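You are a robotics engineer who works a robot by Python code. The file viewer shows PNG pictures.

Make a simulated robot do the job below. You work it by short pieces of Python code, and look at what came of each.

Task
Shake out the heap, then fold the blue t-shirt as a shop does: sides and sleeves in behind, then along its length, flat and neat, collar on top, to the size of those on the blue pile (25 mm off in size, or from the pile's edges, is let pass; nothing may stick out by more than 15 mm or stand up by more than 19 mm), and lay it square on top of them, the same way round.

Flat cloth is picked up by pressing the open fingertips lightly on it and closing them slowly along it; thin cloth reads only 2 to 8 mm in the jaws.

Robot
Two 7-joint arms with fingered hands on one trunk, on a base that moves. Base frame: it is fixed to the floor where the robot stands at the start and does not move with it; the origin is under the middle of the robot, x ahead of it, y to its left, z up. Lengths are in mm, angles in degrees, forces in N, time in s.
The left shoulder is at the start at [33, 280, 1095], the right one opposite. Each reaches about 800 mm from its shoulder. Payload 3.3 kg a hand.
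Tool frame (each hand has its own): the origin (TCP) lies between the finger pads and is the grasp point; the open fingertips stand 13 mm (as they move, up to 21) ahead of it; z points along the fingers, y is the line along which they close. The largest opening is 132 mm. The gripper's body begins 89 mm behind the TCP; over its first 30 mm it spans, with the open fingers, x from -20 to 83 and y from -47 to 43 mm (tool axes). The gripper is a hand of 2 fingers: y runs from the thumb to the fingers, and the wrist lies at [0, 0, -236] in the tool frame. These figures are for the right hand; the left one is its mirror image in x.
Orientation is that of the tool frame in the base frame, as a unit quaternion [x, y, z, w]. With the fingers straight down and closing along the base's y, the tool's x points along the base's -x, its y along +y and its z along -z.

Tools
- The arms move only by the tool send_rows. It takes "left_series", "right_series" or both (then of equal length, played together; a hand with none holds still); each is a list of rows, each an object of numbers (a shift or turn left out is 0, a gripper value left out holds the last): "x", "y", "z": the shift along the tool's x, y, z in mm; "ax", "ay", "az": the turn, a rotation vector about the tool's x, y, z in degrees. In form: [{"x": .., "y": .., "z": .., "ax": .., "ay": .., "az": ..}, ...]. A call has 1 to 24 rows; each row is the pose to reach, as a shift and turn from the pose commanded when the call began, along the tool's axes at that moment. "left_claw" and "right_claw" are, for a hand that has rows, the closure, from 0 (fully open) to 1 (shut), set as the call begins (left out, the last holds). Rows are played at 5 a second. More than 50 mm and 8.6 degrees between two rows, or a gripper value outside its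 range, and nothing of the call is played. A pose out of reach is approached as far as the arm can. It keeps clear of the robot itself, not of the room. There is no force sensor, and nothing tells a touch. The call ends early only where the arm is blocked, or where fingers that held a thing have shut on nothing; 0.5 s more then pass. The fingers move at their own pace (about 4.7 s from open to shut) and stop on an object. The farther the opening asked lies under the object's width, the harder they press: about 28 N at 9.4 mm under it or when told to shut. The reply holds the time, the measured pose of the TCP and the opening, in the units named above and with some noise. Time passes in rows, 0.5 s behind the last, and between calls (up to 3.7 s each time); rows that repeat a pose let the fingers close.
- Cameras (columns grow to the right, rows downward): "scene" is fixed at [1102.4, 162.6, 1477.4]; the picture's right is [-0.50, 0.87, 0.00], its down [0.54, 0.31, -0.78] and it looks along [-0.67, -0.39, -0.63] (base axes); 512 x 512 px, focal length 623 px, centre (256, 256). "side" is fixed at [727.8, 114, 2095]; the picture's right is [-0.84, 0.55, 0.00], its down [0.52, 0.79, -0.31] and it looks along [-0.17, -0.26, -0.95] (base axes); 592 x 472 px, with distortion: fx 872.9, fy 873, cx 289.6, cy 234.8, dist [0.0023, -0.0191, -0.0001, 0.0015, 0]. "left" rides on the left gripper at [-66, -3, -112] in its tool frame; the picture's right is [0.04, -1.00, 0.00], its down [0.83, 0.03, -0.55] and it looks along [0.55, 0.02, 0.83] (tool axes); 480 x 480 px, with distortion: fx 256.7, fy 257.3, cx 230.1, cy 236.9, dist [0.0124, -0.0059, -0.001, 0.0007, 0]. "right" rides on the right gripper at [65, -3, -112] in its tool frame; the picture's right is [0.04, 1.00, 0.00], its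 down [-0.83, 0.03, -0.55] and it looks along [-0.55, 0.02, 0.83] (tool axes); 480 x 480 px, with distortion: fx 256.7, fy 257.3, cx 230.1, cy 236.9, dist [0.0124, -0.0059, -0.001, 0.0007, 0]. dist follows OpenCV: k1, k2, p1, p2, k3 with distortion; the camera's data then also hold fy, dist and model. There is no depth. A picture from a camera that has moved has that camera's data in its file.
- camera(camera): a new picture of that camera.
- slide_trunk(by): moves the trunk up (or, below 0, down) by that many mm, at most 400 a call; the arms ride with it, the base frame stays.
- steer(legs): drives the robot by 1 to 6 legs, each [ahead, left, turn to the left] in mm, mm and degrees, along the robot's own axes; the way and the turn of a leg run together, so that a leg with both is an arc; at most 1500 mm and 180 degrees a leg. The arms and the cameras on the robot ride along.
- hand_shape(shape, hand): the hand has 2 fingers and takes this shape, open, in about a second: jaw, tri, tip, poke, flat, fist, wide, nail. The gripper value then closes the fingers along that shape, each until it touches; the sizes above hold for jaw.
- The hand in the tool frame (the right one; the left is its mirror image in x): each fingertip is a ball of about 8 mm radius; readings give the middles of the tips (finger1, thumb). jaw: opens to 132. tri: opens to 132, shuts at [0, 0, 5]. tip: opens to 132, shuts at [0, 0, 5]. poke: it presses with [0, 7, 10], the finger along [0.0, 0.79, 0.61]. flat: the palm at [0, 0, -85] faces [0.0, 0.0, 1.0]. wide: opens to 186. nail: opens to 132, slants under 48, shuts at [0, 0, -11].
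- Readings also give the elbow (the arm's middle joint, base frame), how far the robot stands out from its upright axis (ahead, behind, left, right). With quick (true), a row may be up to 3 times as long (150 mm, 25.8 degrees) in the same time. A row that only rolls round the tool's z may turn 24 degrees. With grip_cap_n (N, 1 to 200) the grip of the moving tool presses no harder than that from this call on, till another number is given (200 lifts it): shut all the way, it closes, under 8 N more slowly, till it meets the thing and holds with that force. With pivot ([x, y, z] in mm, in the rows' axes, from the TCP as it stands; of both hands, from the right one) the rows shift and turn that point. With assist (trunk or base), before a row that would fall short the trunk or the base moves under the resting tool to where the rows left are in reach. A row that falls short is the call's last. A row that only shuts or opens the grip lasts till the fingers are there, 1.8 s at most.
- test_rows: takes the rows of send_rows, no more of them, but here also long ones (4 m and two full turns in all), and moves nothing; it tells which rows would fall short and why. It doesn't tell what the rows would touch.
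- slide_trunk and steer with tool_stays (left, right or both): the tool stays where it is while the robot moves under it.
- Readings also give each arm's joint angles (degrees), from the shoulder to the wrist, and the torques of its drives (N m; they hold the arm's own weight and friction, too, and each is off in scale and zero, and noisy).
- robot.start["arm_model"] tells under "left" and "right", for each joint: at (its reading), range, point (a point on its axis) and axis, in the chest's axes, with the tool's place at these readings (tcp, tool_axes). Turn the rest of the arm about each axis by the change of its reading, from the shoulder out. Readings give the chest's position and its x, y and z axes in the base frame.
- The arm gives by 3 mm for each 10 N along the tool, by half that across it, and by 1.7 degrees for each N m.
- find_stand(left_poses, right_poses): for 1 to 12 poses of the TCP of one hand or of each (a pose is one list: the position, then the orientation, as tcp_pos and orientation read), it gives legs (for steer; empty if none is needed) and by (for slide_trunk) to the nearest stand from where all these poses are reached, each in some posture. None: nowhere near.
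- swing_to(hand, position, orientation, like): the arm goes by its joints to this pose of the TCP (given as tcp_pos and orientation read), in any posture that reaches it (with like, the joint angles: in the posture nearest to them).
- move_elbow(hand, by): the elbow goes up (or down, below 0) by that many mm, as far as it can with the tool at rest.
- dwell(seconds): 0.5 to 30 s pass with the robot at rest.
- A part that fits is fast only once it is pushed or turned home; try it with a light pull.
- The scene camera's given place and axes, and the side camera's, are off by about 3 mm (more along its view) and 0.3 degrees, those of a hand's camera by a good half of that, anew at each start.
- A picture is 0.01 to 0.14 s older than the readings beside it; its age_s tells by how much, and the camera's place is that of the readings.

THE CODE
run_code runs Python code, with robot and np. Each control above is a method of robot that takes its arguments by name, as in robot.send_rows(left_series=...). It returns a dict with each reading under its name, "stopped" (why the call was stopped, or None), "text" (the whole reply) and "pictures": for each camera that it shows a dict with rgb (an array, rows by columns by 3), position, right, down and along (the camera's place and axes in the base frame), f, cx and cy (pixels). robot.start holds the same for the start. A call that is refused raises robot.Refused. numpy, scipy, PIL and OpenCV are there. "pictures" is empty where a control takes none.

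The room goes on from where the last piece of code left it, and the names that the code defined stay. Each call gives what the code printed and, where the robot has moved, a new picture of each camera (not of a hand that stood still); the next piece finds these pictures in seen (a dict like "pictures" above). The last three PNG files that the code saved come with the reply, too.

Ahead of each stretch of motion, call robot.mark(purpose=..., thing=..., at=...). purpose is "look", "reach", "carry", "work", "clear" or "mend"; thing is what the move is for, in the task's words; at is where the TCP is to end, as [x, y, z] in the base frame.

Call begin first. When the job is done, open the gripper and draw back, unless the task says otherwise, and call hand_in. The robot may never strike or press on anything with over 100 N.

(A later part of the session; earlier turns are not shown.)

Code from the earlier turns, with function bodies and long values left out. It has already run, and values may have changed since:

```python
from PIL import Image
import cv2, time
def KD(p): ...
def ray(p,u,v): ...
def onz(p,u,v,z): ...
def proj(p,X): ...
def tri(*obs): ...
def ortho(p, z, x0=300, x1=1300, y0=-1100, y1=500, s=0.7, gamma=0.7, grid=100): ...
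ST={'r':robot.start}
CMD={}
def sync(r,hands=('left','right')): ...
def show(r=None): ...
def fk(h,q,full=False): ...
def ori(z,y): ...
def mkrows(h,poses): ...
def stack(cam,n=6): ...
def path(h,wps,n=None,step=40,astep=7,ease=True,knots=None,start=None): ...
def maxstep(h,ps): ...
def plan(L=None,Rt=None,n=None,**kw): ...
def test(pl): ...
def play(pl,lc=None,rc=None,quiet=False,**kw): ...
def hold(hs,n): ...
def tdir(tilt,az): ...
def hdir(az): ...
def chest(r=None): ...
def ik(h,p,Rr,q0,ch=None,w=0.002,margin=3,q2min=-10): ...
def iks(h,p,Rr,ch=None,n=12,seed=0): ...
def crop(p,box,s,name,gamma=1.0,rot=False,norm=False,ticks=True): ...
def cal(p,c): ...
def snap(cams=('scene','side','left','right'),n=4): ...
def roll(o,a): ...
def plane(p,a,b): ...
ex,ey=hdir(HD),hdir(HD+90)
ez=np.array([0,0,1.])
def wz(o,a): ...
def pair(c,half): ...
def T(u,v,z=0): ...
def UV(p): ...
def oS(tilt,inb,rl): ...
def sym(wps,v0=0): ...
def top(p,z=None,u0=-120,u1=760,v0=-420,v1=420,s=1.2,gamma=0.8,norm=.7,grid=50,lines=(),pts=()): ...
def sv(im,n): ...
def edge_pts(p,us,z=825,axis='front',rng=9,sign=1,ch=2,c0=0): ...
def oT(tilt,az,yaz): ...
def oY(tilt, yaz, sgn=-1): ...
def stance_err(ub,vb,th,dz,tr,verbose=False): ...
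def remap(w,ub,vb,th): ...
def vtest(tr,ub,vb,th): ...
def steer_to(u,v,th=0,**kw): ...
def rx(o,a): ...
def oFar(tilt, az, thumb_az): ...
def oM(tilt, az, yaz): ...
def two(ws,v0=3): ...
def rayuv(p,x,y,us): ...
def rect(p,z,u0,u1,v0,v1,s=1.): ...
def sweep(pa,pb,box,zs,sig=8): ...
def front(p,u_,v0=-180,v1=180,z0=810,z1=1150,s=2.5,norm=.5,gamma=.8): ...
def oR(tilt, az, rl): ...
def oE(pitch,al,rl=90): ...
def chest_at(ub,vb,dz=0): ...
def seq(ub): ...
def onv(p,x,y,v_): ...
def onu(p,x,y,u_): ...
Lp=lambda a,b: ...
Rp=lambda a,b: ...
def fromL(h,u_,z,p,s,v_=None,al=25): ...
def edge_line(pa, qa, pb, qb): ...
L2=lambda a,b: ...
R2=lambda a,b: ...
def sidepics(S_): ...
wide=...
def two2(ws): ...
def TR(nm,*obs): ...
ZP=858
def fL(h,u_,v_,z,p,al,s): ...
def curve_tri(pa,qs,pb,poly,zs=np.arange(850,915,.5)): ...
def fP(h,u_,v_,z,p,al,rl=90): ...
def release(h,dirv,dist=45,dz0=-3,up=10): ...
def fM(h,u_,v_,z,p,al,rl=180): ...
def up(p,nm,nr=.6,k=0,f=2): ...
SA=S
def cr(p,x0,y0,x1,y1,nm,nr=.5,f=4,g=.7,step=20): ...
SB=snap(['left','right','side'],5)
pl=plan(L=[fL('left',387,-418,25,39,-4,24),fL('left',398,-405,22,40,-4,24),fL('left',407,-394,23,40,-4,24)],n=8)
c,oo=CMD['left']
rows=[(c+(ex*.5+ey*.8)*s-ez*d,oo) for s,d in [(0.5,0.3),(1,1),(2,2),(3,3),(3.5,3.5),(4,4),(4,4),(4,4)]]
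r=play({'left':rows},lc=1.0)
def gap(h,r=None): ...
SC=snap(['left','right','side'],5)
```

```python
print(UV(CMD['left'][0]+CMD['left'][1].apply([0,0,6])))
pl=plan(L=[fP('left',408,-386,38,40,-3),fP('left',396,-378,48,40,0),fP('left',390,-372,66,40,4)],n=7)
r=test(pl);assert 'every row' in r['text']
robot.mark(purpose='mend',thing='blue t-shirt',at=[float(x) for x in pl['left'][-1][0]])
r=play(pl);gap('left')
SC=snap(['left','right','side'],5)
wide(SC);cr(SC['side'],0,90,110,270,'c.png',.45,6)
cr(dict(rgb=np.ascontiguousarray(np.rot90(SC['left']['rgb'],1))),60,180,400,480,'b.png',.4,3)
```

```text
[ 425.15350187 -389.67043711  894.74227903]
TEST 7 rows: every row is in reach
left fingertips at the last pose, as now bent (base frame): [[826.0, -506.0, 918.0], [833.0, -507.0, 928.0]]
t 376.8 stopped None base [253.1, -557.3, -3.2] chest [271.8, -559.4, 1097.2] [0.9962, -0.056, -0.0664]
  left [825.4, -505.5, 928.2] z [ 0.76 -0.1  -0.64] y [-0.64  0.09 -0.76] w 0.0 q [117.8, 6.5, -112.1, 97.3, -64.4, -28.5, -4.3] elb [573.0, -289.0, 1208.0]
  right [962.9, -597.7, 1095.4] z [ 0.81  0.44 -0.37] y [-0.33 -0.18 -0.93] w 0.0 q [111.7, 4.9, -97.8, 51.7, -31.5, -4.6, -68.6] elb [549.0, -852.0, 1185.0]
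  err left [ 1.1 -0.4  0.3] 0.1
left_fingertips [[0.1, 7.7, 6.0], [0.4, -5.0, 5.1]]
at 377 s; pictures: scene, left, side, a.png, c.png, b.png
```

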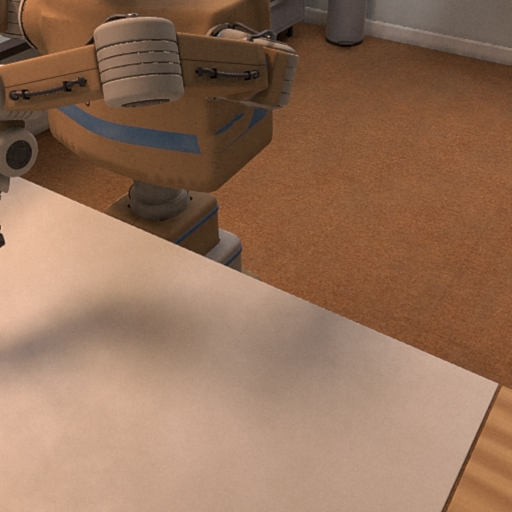

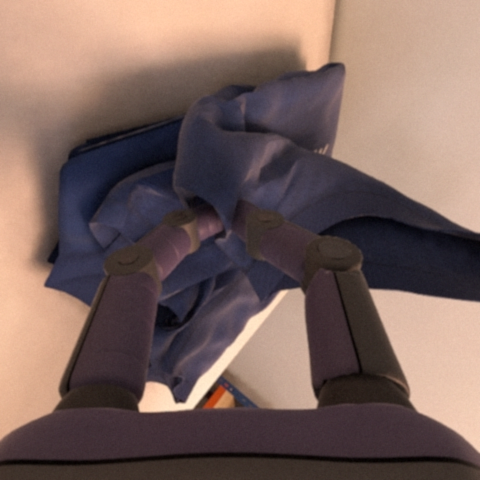

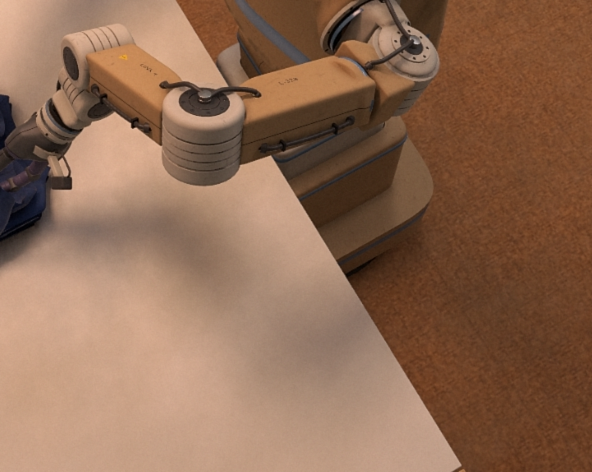

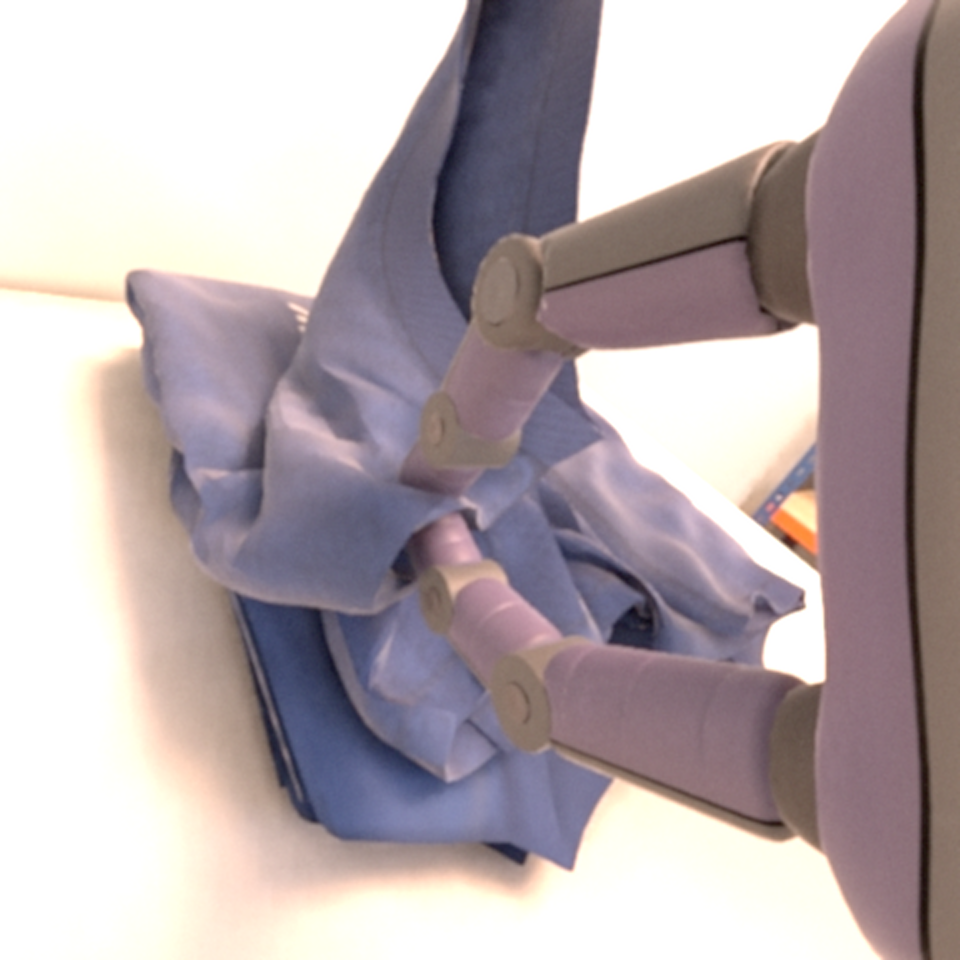

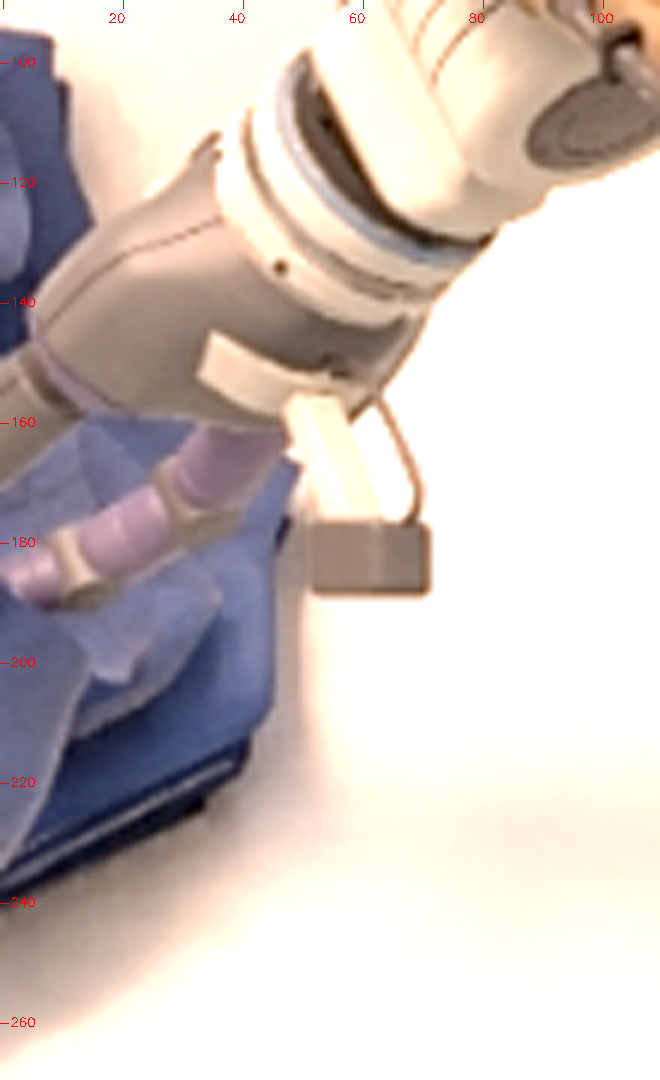

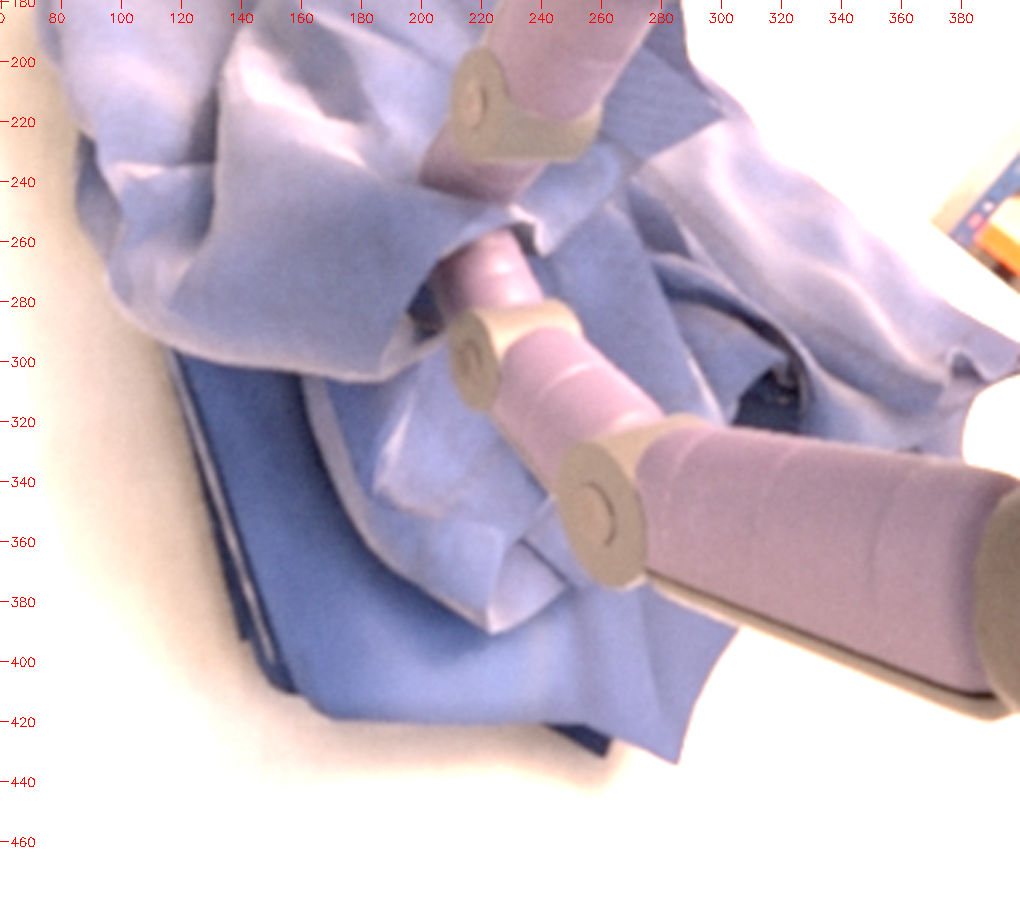

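```python
pts=[]
for px,z in (((174,162),30),((186,183),27),((195,200),22),((219,249),7),((163,180),30),((171,205),22),((186,245),8)):
    X=onz(SA['left'],*px,ZP+z);pts.append(X);print(UV(X).round(0))
im=SC['left']['rgb'].copy()
uv=proj(SC['left'],np.array(pts))
im=(255*np.clip(im/255/.42,0,1)**.8).astype(np.uint8)
im=cv2.resize(im,None,fx=4,fy=4,interpolation=cv2.INTER_CUBIC)
for x,y in uv: cv2.circle(im,(int((x+.5)*4),int((y+.5)*4)),5,(255,0,0),2)
im=np.rot90(im,1)[180*4:440*4,120*4:380*4]
Image.fromarray(np.ascontiguousarray(im)).save('a.png')
cr(dict(rgb=np.ascontiguousarray(np.rot90(SC['right']['rgb'],-1))),0,300,300,480,'b.png',.5,3)
```

```text
[ 448. -443.  888.]
[ 423. -450.  885.]
[ 405. -454.  880.]
[ 357. -464.  865.]
[ 430. -430.  888.]
[ 406. -431.  880.]
[ 369. -436.  866.]
at 377 s; pictures: a.png, b.png
```

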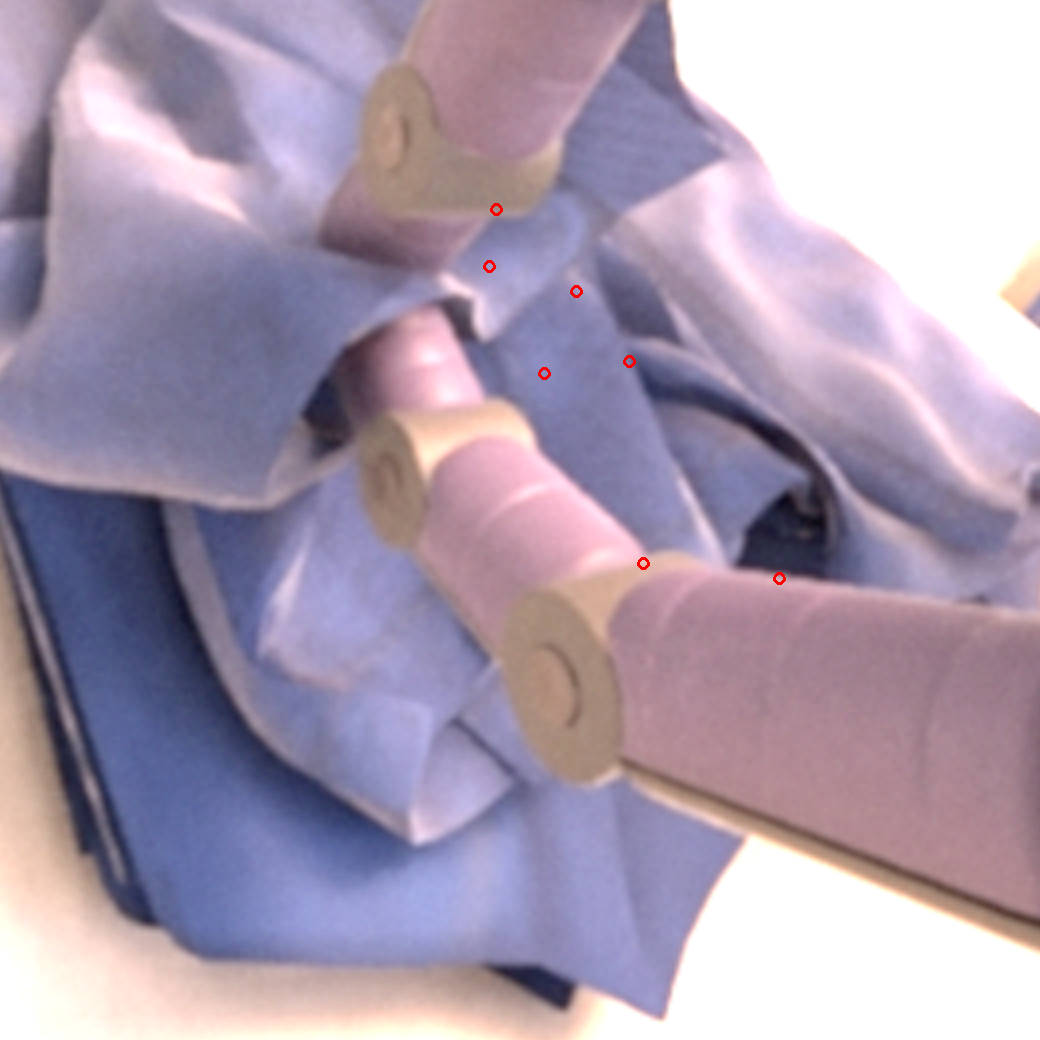

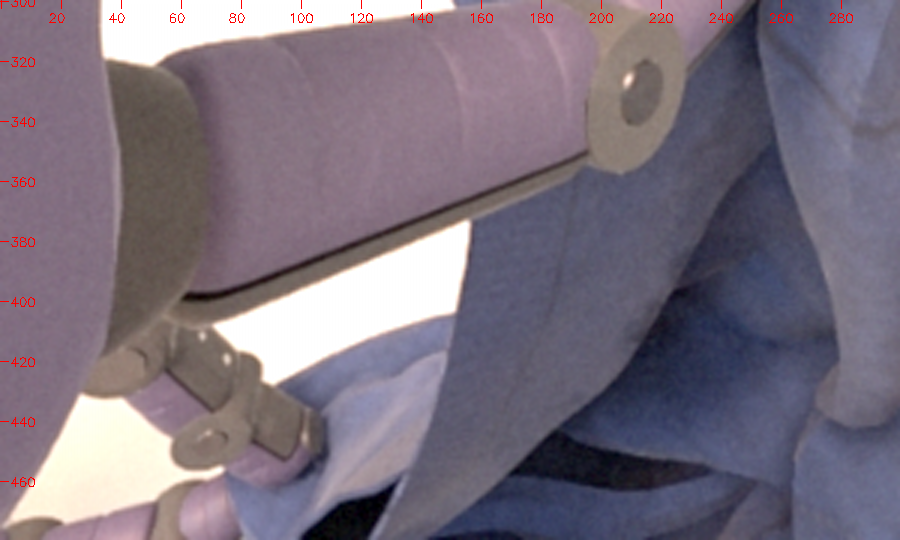

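```python
Rt=[fP('right',500,-488,200,29,34),fP('right',455,-535,158,37,34),fP('right',392,-584,92,44,28),fP('right',360,-600,48,46,25),fP('right',356,-601,34,46,25)]
L=[fP('left',376,-362,72,42,14)]
pl=plan(L=L,Rt=Rt,n=20)
r=test(pl);print(r['text'][:100]);assert 'every row' in r['text']
robot.mark(purpose='mend',thing='blue t-shirt',at=[float(x) for x in pl['right'][-1][0]])
r=play(pl);gap('left');gap('right')
SD=snap(['left','right','side'],5)
wide(SD)
```

```text
TEST 20 rows: every row is in reach
left fingertips at the last pose, as now bent (base frame): [[812.0, -494.0, 924.0], [819.0, -496.0, 934.0]]
right fingertips at the last pose, as now bent (base frame): [[778.0, -734.0, 886.0], [783.0, -732.0, 896.0]]
every row is in reach
left fingertips at the last pose, as now bent (base frame): [[812.0, -494.0, 9
t 382.2 stopped None base [253.1, -557.3, -3.2] chest [271.2, -559.9, 1096.6] [0.9962, -0.056, -0.0662]
  left [812.4, -493.9, 934.1] z [ 0.71 -0.22 -0.67] y [-0.63  0.2  -0.75] w 0.0 q [120.1, 16.6, -112.8, 105.3, -55.1, -25.8, -17.8] elb [566.0, -237.0, 1215.0]
  right [777.8, -734.7, 895.6] z [ 0.65  0.25 -0.72] y [-0.67 -0.26 -0.69] w 0.0 q [109.0, 35.2, -104.4, 111.4, -51.6, -24.4, -43.3] elb [508.0, -999.0, 1157.0]
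  err left [ 1.1 -0.4  0.1] 0.2
  err right [ 1.1 -1.  -0.7] 0.1
left_fingertips [[0.1, 7.7, 6.0], [0.4, -5.0, 5.1]]
right_fingertips [[-0.3, 6.6, 7.0], [0.5, -4.7, 3.8]]
at 383 s; pictures: scene, right, left, side, a.png, b.png
```

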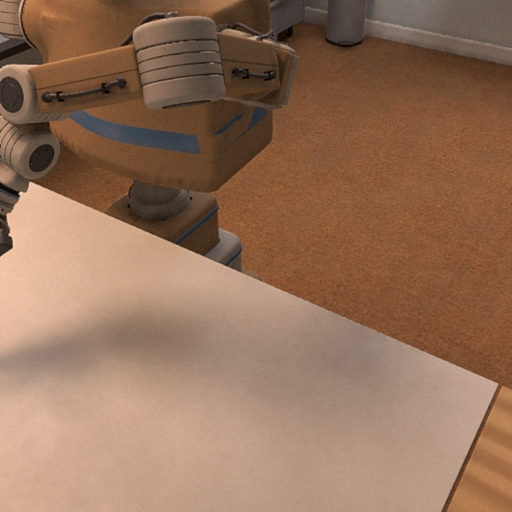

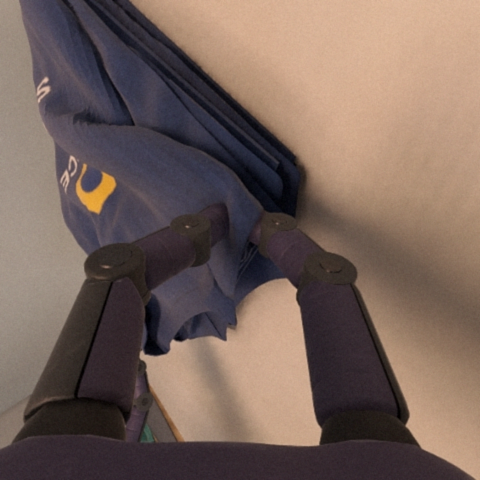

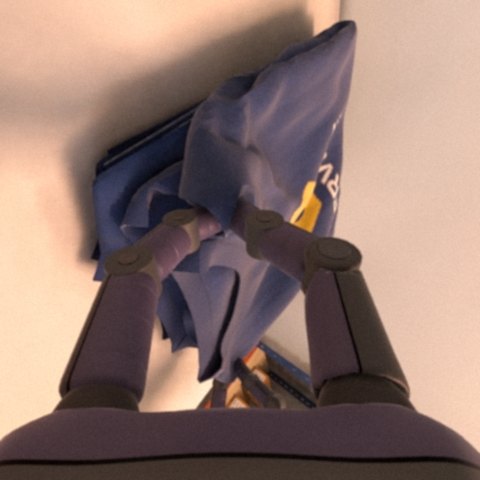

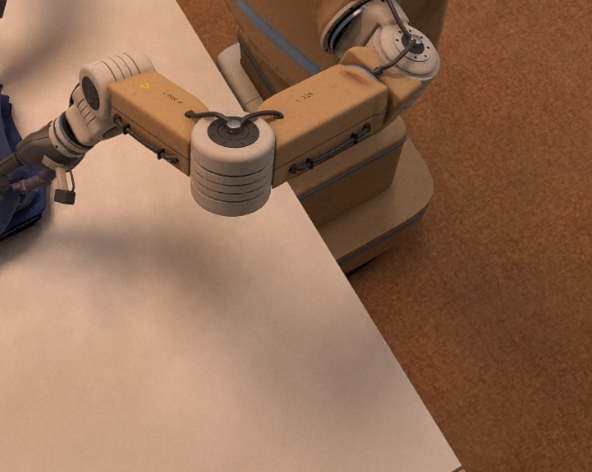

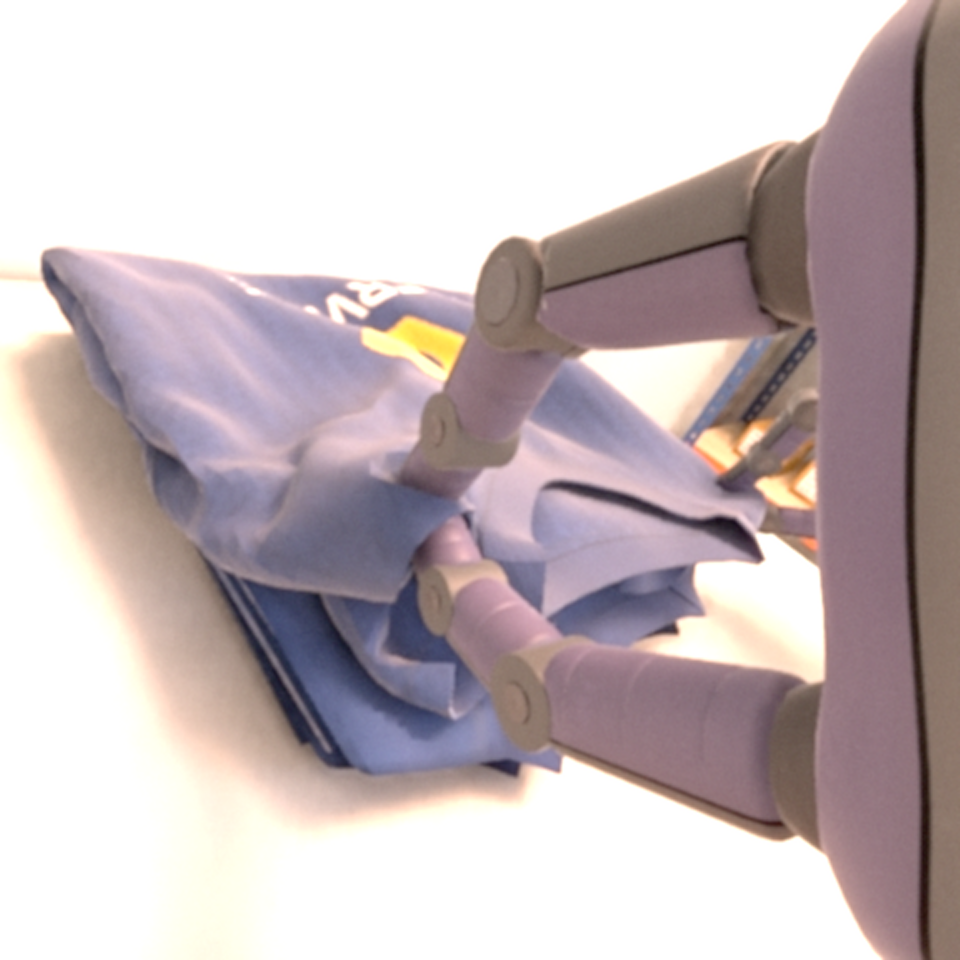

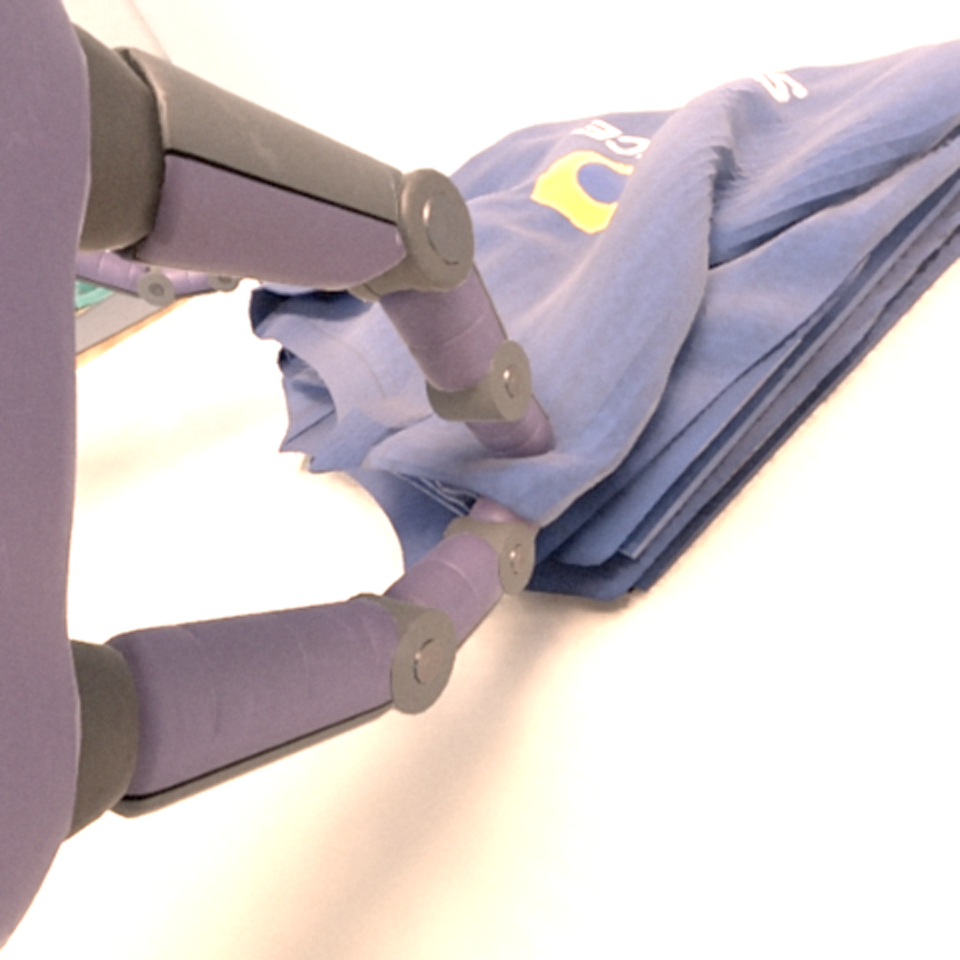

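```python
cr(dict(rgb=np.ascontiguousarray(np.rot90(SD['right']['rgb'],-1))),220,0,480,320,'a.png',.42,4)
imR=top(SD['right'],z=ZP+28,u0=280,u1=700,v0=-660,v1=-280,s=2.4,norm=.42,lines=(-339,-610))
imL=top(SD['left'],z=ZP+28,u0=280,u1=700,v0=-660,v1=-280,s=2.4,norm=.5,lines=(-339,-610))
sv(imR,'b.png');sv(imL,'c.png')
```

```text
at 383 s; pictures: a.png, b.png, c.png
```

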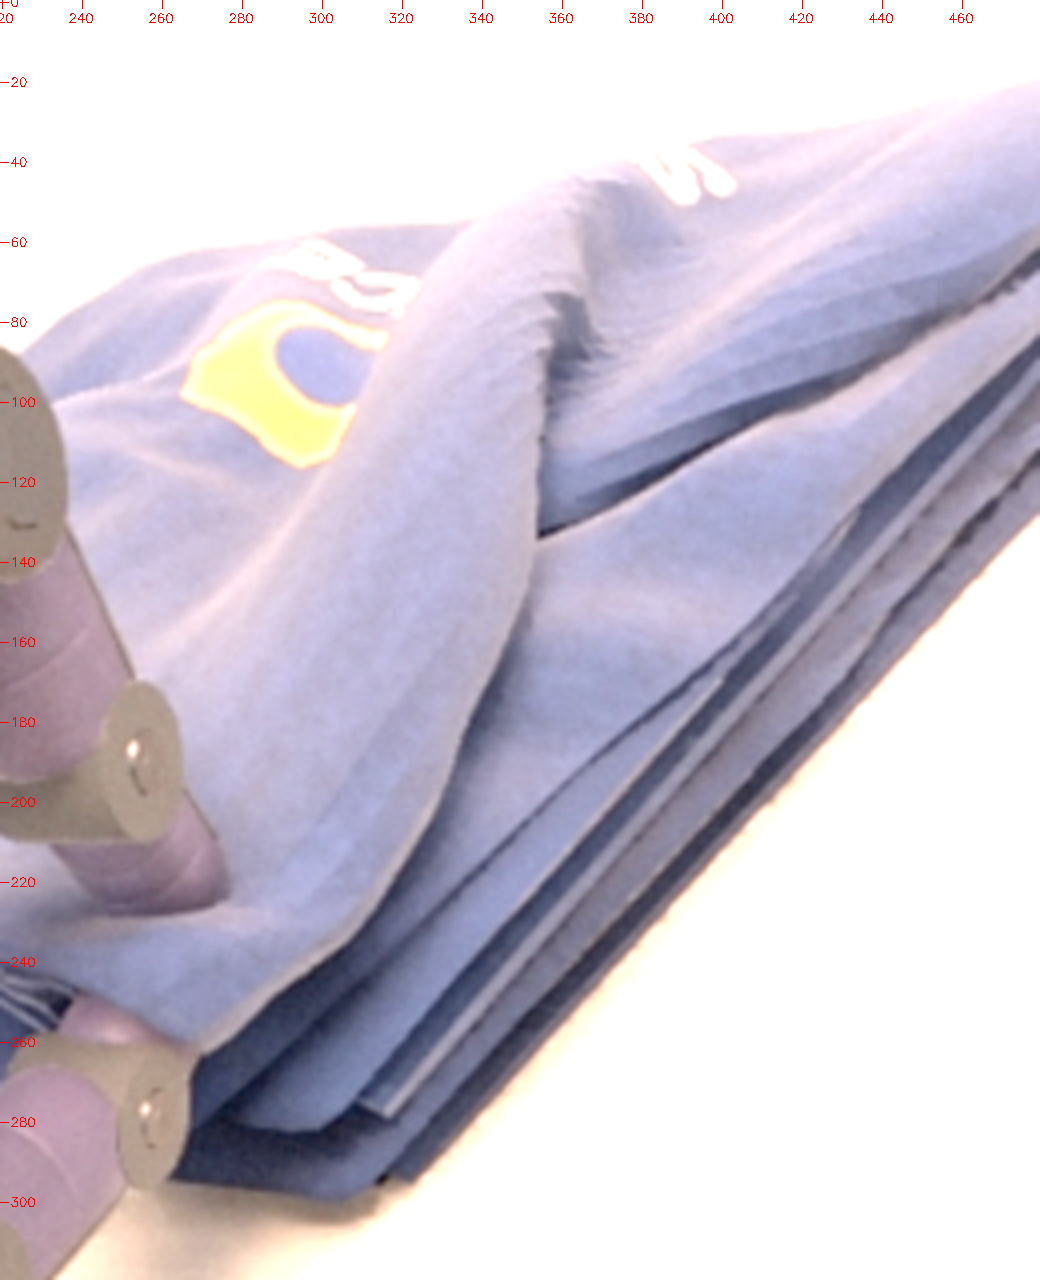

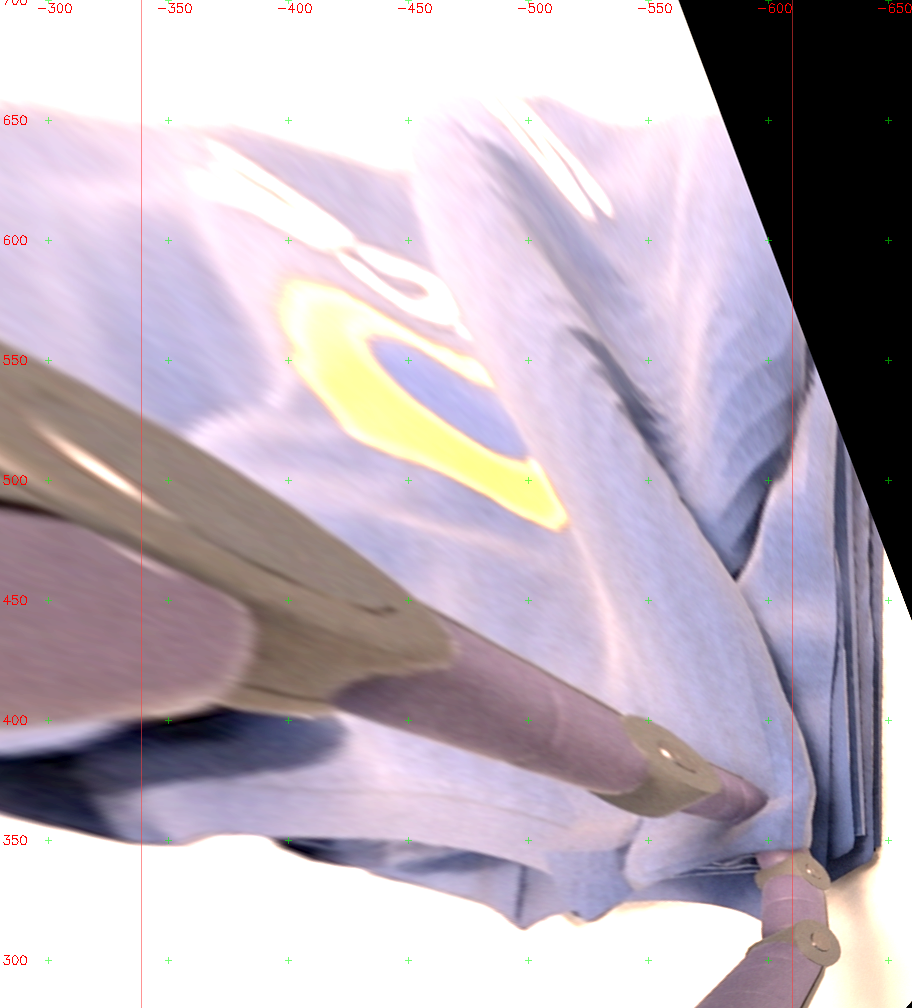

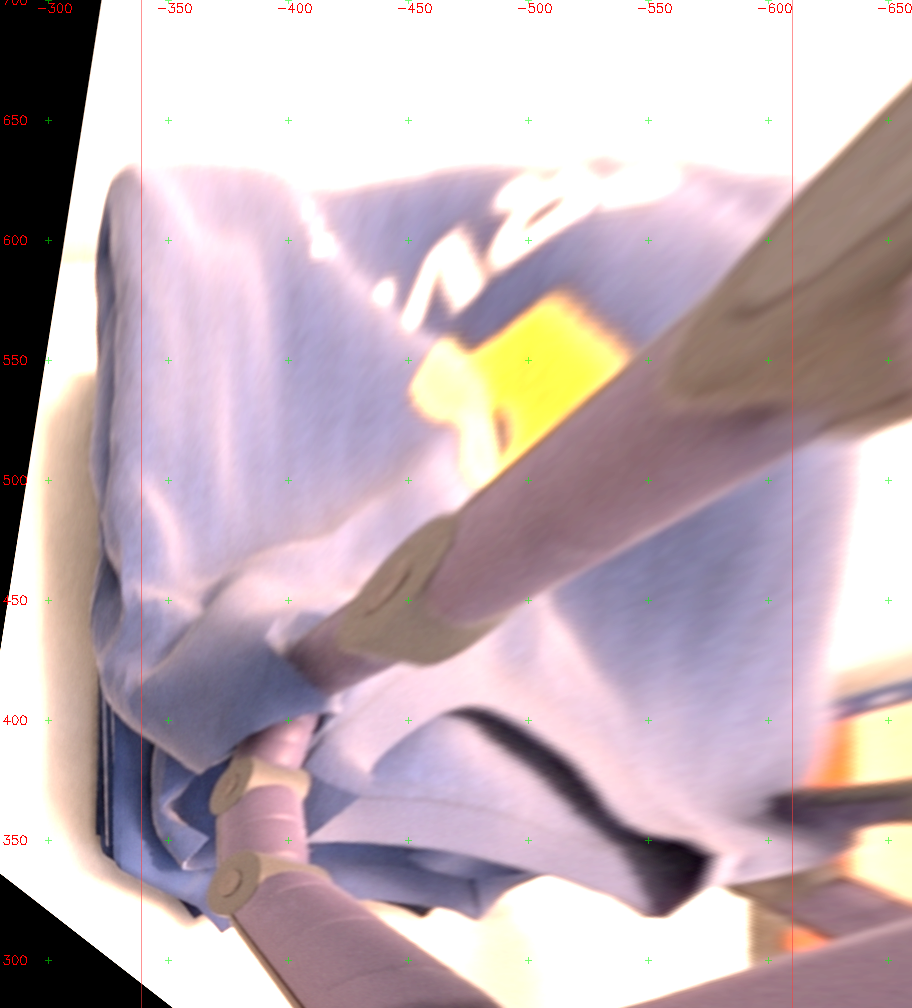

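```python
print(UV(SD['left']['position']),UV(SD['right']['position']))
cr(dict(rgb=np.ascontiguousarray(np.rot90(SD['left']['rgb'],1))),100,110,400,300,'a.png',.6,4)
sil=[Lp(*q) for q in [(575,355),(620,395),(660,428),(700,458),(725,478)]]
crest=[Rp(2*x,2*y) for x,y in [(285,205),(305,165),(325,120),(340,80),(352,55)]]
curve_tri(SD['right'],crest,SD['left'],sil,np.arange(ZP,ZP+90,.5))
for q in [(270,263),(305,235),(330,195),(350,150),(354,135),(400,108),(440,90),(478,68)]:
    print(q,[(z,UV(onz(SD['right'],*Rp(2*q[0],2*q[1]),ZP+z)).round(0)[:2].tolist()) for z in (12,20,30,40)])
```

```text
[ 309.59869184 -278.50971259 1009.9       ] [ 313.31351684 -694.29691787  977.4       ]
(205.0, 194.5) [ 376. -601.   35.] 0.2
(165.0, 174.5) [ 405. -591.   40.] 0.2
(120.0, 154.5) [ 442. -578.   46.] 0.2
(80.0, 139.5) [ 477. -565.   56.] 1.2
(55.0, 127.5) [ 486. -570.   68.] 12.9
(270, 263) [(12, [352.0, -603.0]), (20, [349.0, -610.0]), (30, [346.0, -618.0]), (40, [342.0, -627.0])]
(305, 235) [(12, [378.0, -606.0]), (20, [374.0, -613.0]), (30, [368.0, -621.0]), (40, [361.0, -629.0])]
(330, 195) [(12, [414.0, -597.0]), (20, [406.0, -604.0]), (30, [397.0, -613.0]), (40, [387.0, -622.0])]
(350, 150) [(12, [462.0, -578.0]), (20, [451.0, -586.0]), (30, [437.0, -597.0]), (40, [423.0, -608.0])]
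(354, 135) [(12, [482.0, -568.0]), (20, [470.0, -577.0]), (30, [454.0, -589.0]), (40, [438.0, -601.0])]
(400, 108) [(12, [524.0, -580.0]), (20, [509.0, -588.0]), (30, [489.0, -599.0]), (40, [469.0, -610.0])]
(440, 90) [(12, [553.0, -595.0]), (20, [535.0, -603.0]), (30, [512.0, -612.0]), (40, [490.0, -621.0])]
(478, 68) [(12, [588.0, -606.0]), (20, [567.0, -612.0]), (30, [542.0, -621.0]), (40, [516.0, -629.0])]
at 383 s; pictures: a.png
```

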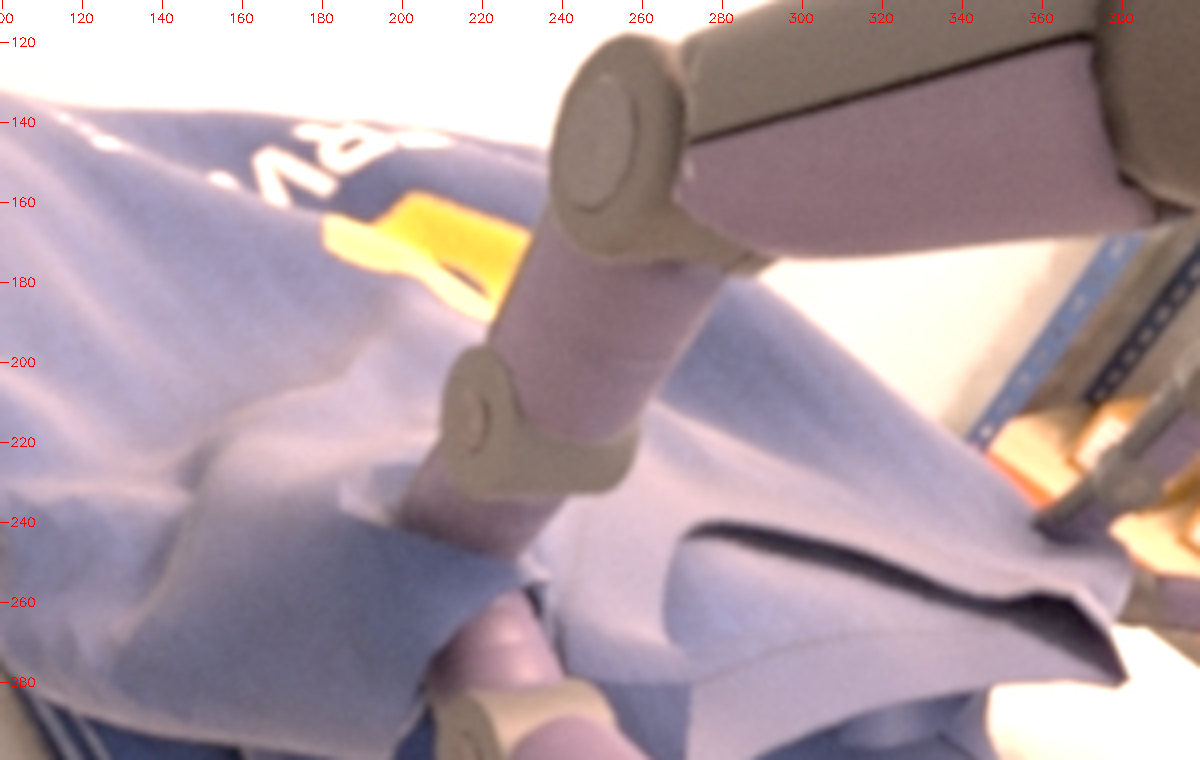

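```python
L=[fP('left',398,-402,148,36,20),fP('left',448,-465,204,27,27),fP('left',494,-518,211,22,32)]
Rt=[fP('right',350,-612,50,46,25),fP('right',346,-618,56,46,25),fP('right',354,-604,34,46,25)]
pl={'left':path('left',L,n=18),'right':path('right',Rt,n=18,knots=[.3,.55,1])}
pin=lambda q:UV(q[0]+q[1].apply([0,0,6]))-[0,0,ZP]
for a,b in zip(pl['left'],pl['right']):
    A,B=pin(a),pin(b);print(A.round(0),B.round(0),round(np.linalg.norm(A-B)),round(np.linalg.norm(A-[640,-335,20])),round(np.linalg.norm(B-[655,-603,20])))
r=test(pl);print(r['text'][:200])
```

```text
[ 377. -364.   78.] [ 355. -602.   36.] 242 271 300
[ 379. -369.   90.] [ 354. -604.   39.] 242 272 301
[ 382. -376.  105.] [ 353. -606.   42.] 241 274 303
[ 386. -383.  118.] [ 352. -609.   46.] 240 276 304
[ 391. -390.  131.] [ 351. -611.   48.] 239 278 306
[ 396. -398.  143.] [ 350. -613.   51.] 238 281 307
[ 401. -407.  154.] [ 348. -614.   53.] 237 283 309
[ 408. -416.  165.] [ 347. -616.   54.] 237 286 310
[ 415. -426.  176.] [ 346. -618.   56.] 237 288 311
[ 424. -436.  187.] [ 346. -618.   56.] 237 291 311
[ 433. -447.  195.] [ 346. -618.   55.] 237 294 311
[ 442. -457.  201.] [ 347. -617.   54.] 237 295 311
[ 451. -468.  205.] [ 347. -616.   52.] 236 296 310
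[ 460. -480.  207.] [ 348. -614.   49.] 236 297 308
[ 470. -491.  209.] [ 350. -611.   45.] 236 298 306
[ 481. -503.  210.] [ 351. -608.   40.] 238 300 304
[ 490. -513.  211.] [ 353. -606.   36.] 240 301 302
[ 494. -518.  211.] [ 354. -604.   34.] 242 302 301
TEST 18 rows: every row is in reach
left fingertips at the last pose, as now bent (base frame): [[923.0, -657.0, 1062.0], [926.0, -659.0, 1073.0]]
right fingertips at the last pose, as now bent (base frame): [[776.0, -737.0, 886.0], [781.0, -735.0, 896.0]]
every row is in reach
left fingertips at the last pose, as now bent (base frame): [[923.0, -657.0, 1062.0], [926.0, -659.0, 1073.0]]
right fingertips at the last pose, as now bent (base frame): [[776.
at 383 s; pictures: scene, side
```

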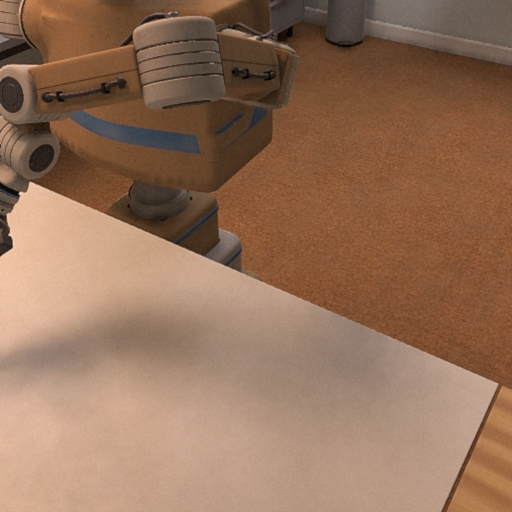

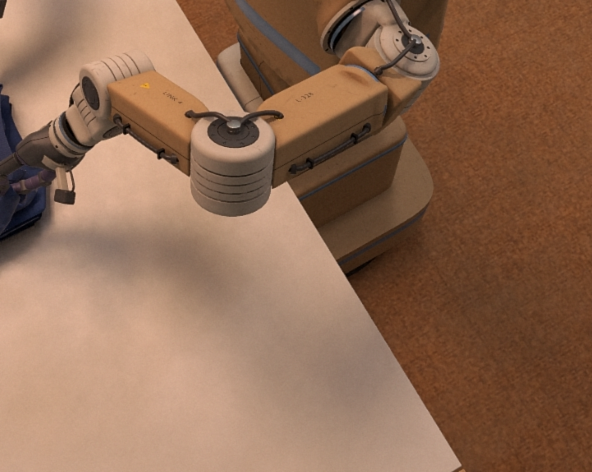

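```python
TR('bulge',(SC['left'],*Lp(372,685)),(SD['left'],*Lp(383,655)))
TR('hemc',(SC['left'],*Lp(447,782)),(SD['left'],*Lp(455,717)))
PL=pl
robot.mark(purpose='mend',thing='blue t-shirt',at=[float(x) for x in pl['left'][-1][0]])
r=play({h:p[:4] for h,p in PL.items()});gap('left');gap('right')
SE=snap(['left','right','side'],4)
wide(SE);cr(SE['side'],0,90,110,270,'c.png',.45,6)
```

```text
bulge [ 368. -356.   20.] [1.6, 1.6]
hemc [ 344. -373.    3.] [0.1, 0.1]
t 383.8 stopped None base [253.1, -557.3, -3.2] chest [271.1, -560.0, 1096.6] [0.9962, -0.056, -0.0661]
  left [820.8, -515.0, 979.8] z [ 0.73 -0.28 -0.62] y [-0.58  0.23 -0.78] w 0.0 q [123.2, 16.6, -109.7, 102.8, -54.0, -22.9, -22.5] elb [559.0, -237.0, 1230.0]
  right [773.8, -742.0, 907.3] z [ 0.65  0.25 -0.72] y [-0.67 -0.26 -0.7 ] w 0.0 q [110.6, 36.9, -103.6, 112.9, -53.1, -22.9, -42.7] elb [502.0, -1006.0, 1163.0]
  err left [ 0.7 -0.4 -0.3] 0.3
  err right [ 1.6 -0.9 -0.7] 0.1
left_fingertips [[0.1, 7.7, 6.0], [0.4, -5.0, 5.1]]
right_fingertips [[-0.3, 6.6, 7.0], [0.5, -4.7, 3.8]]
at 393 s; pictures: scene, right, left, side, a.png, b.png, c.png
```

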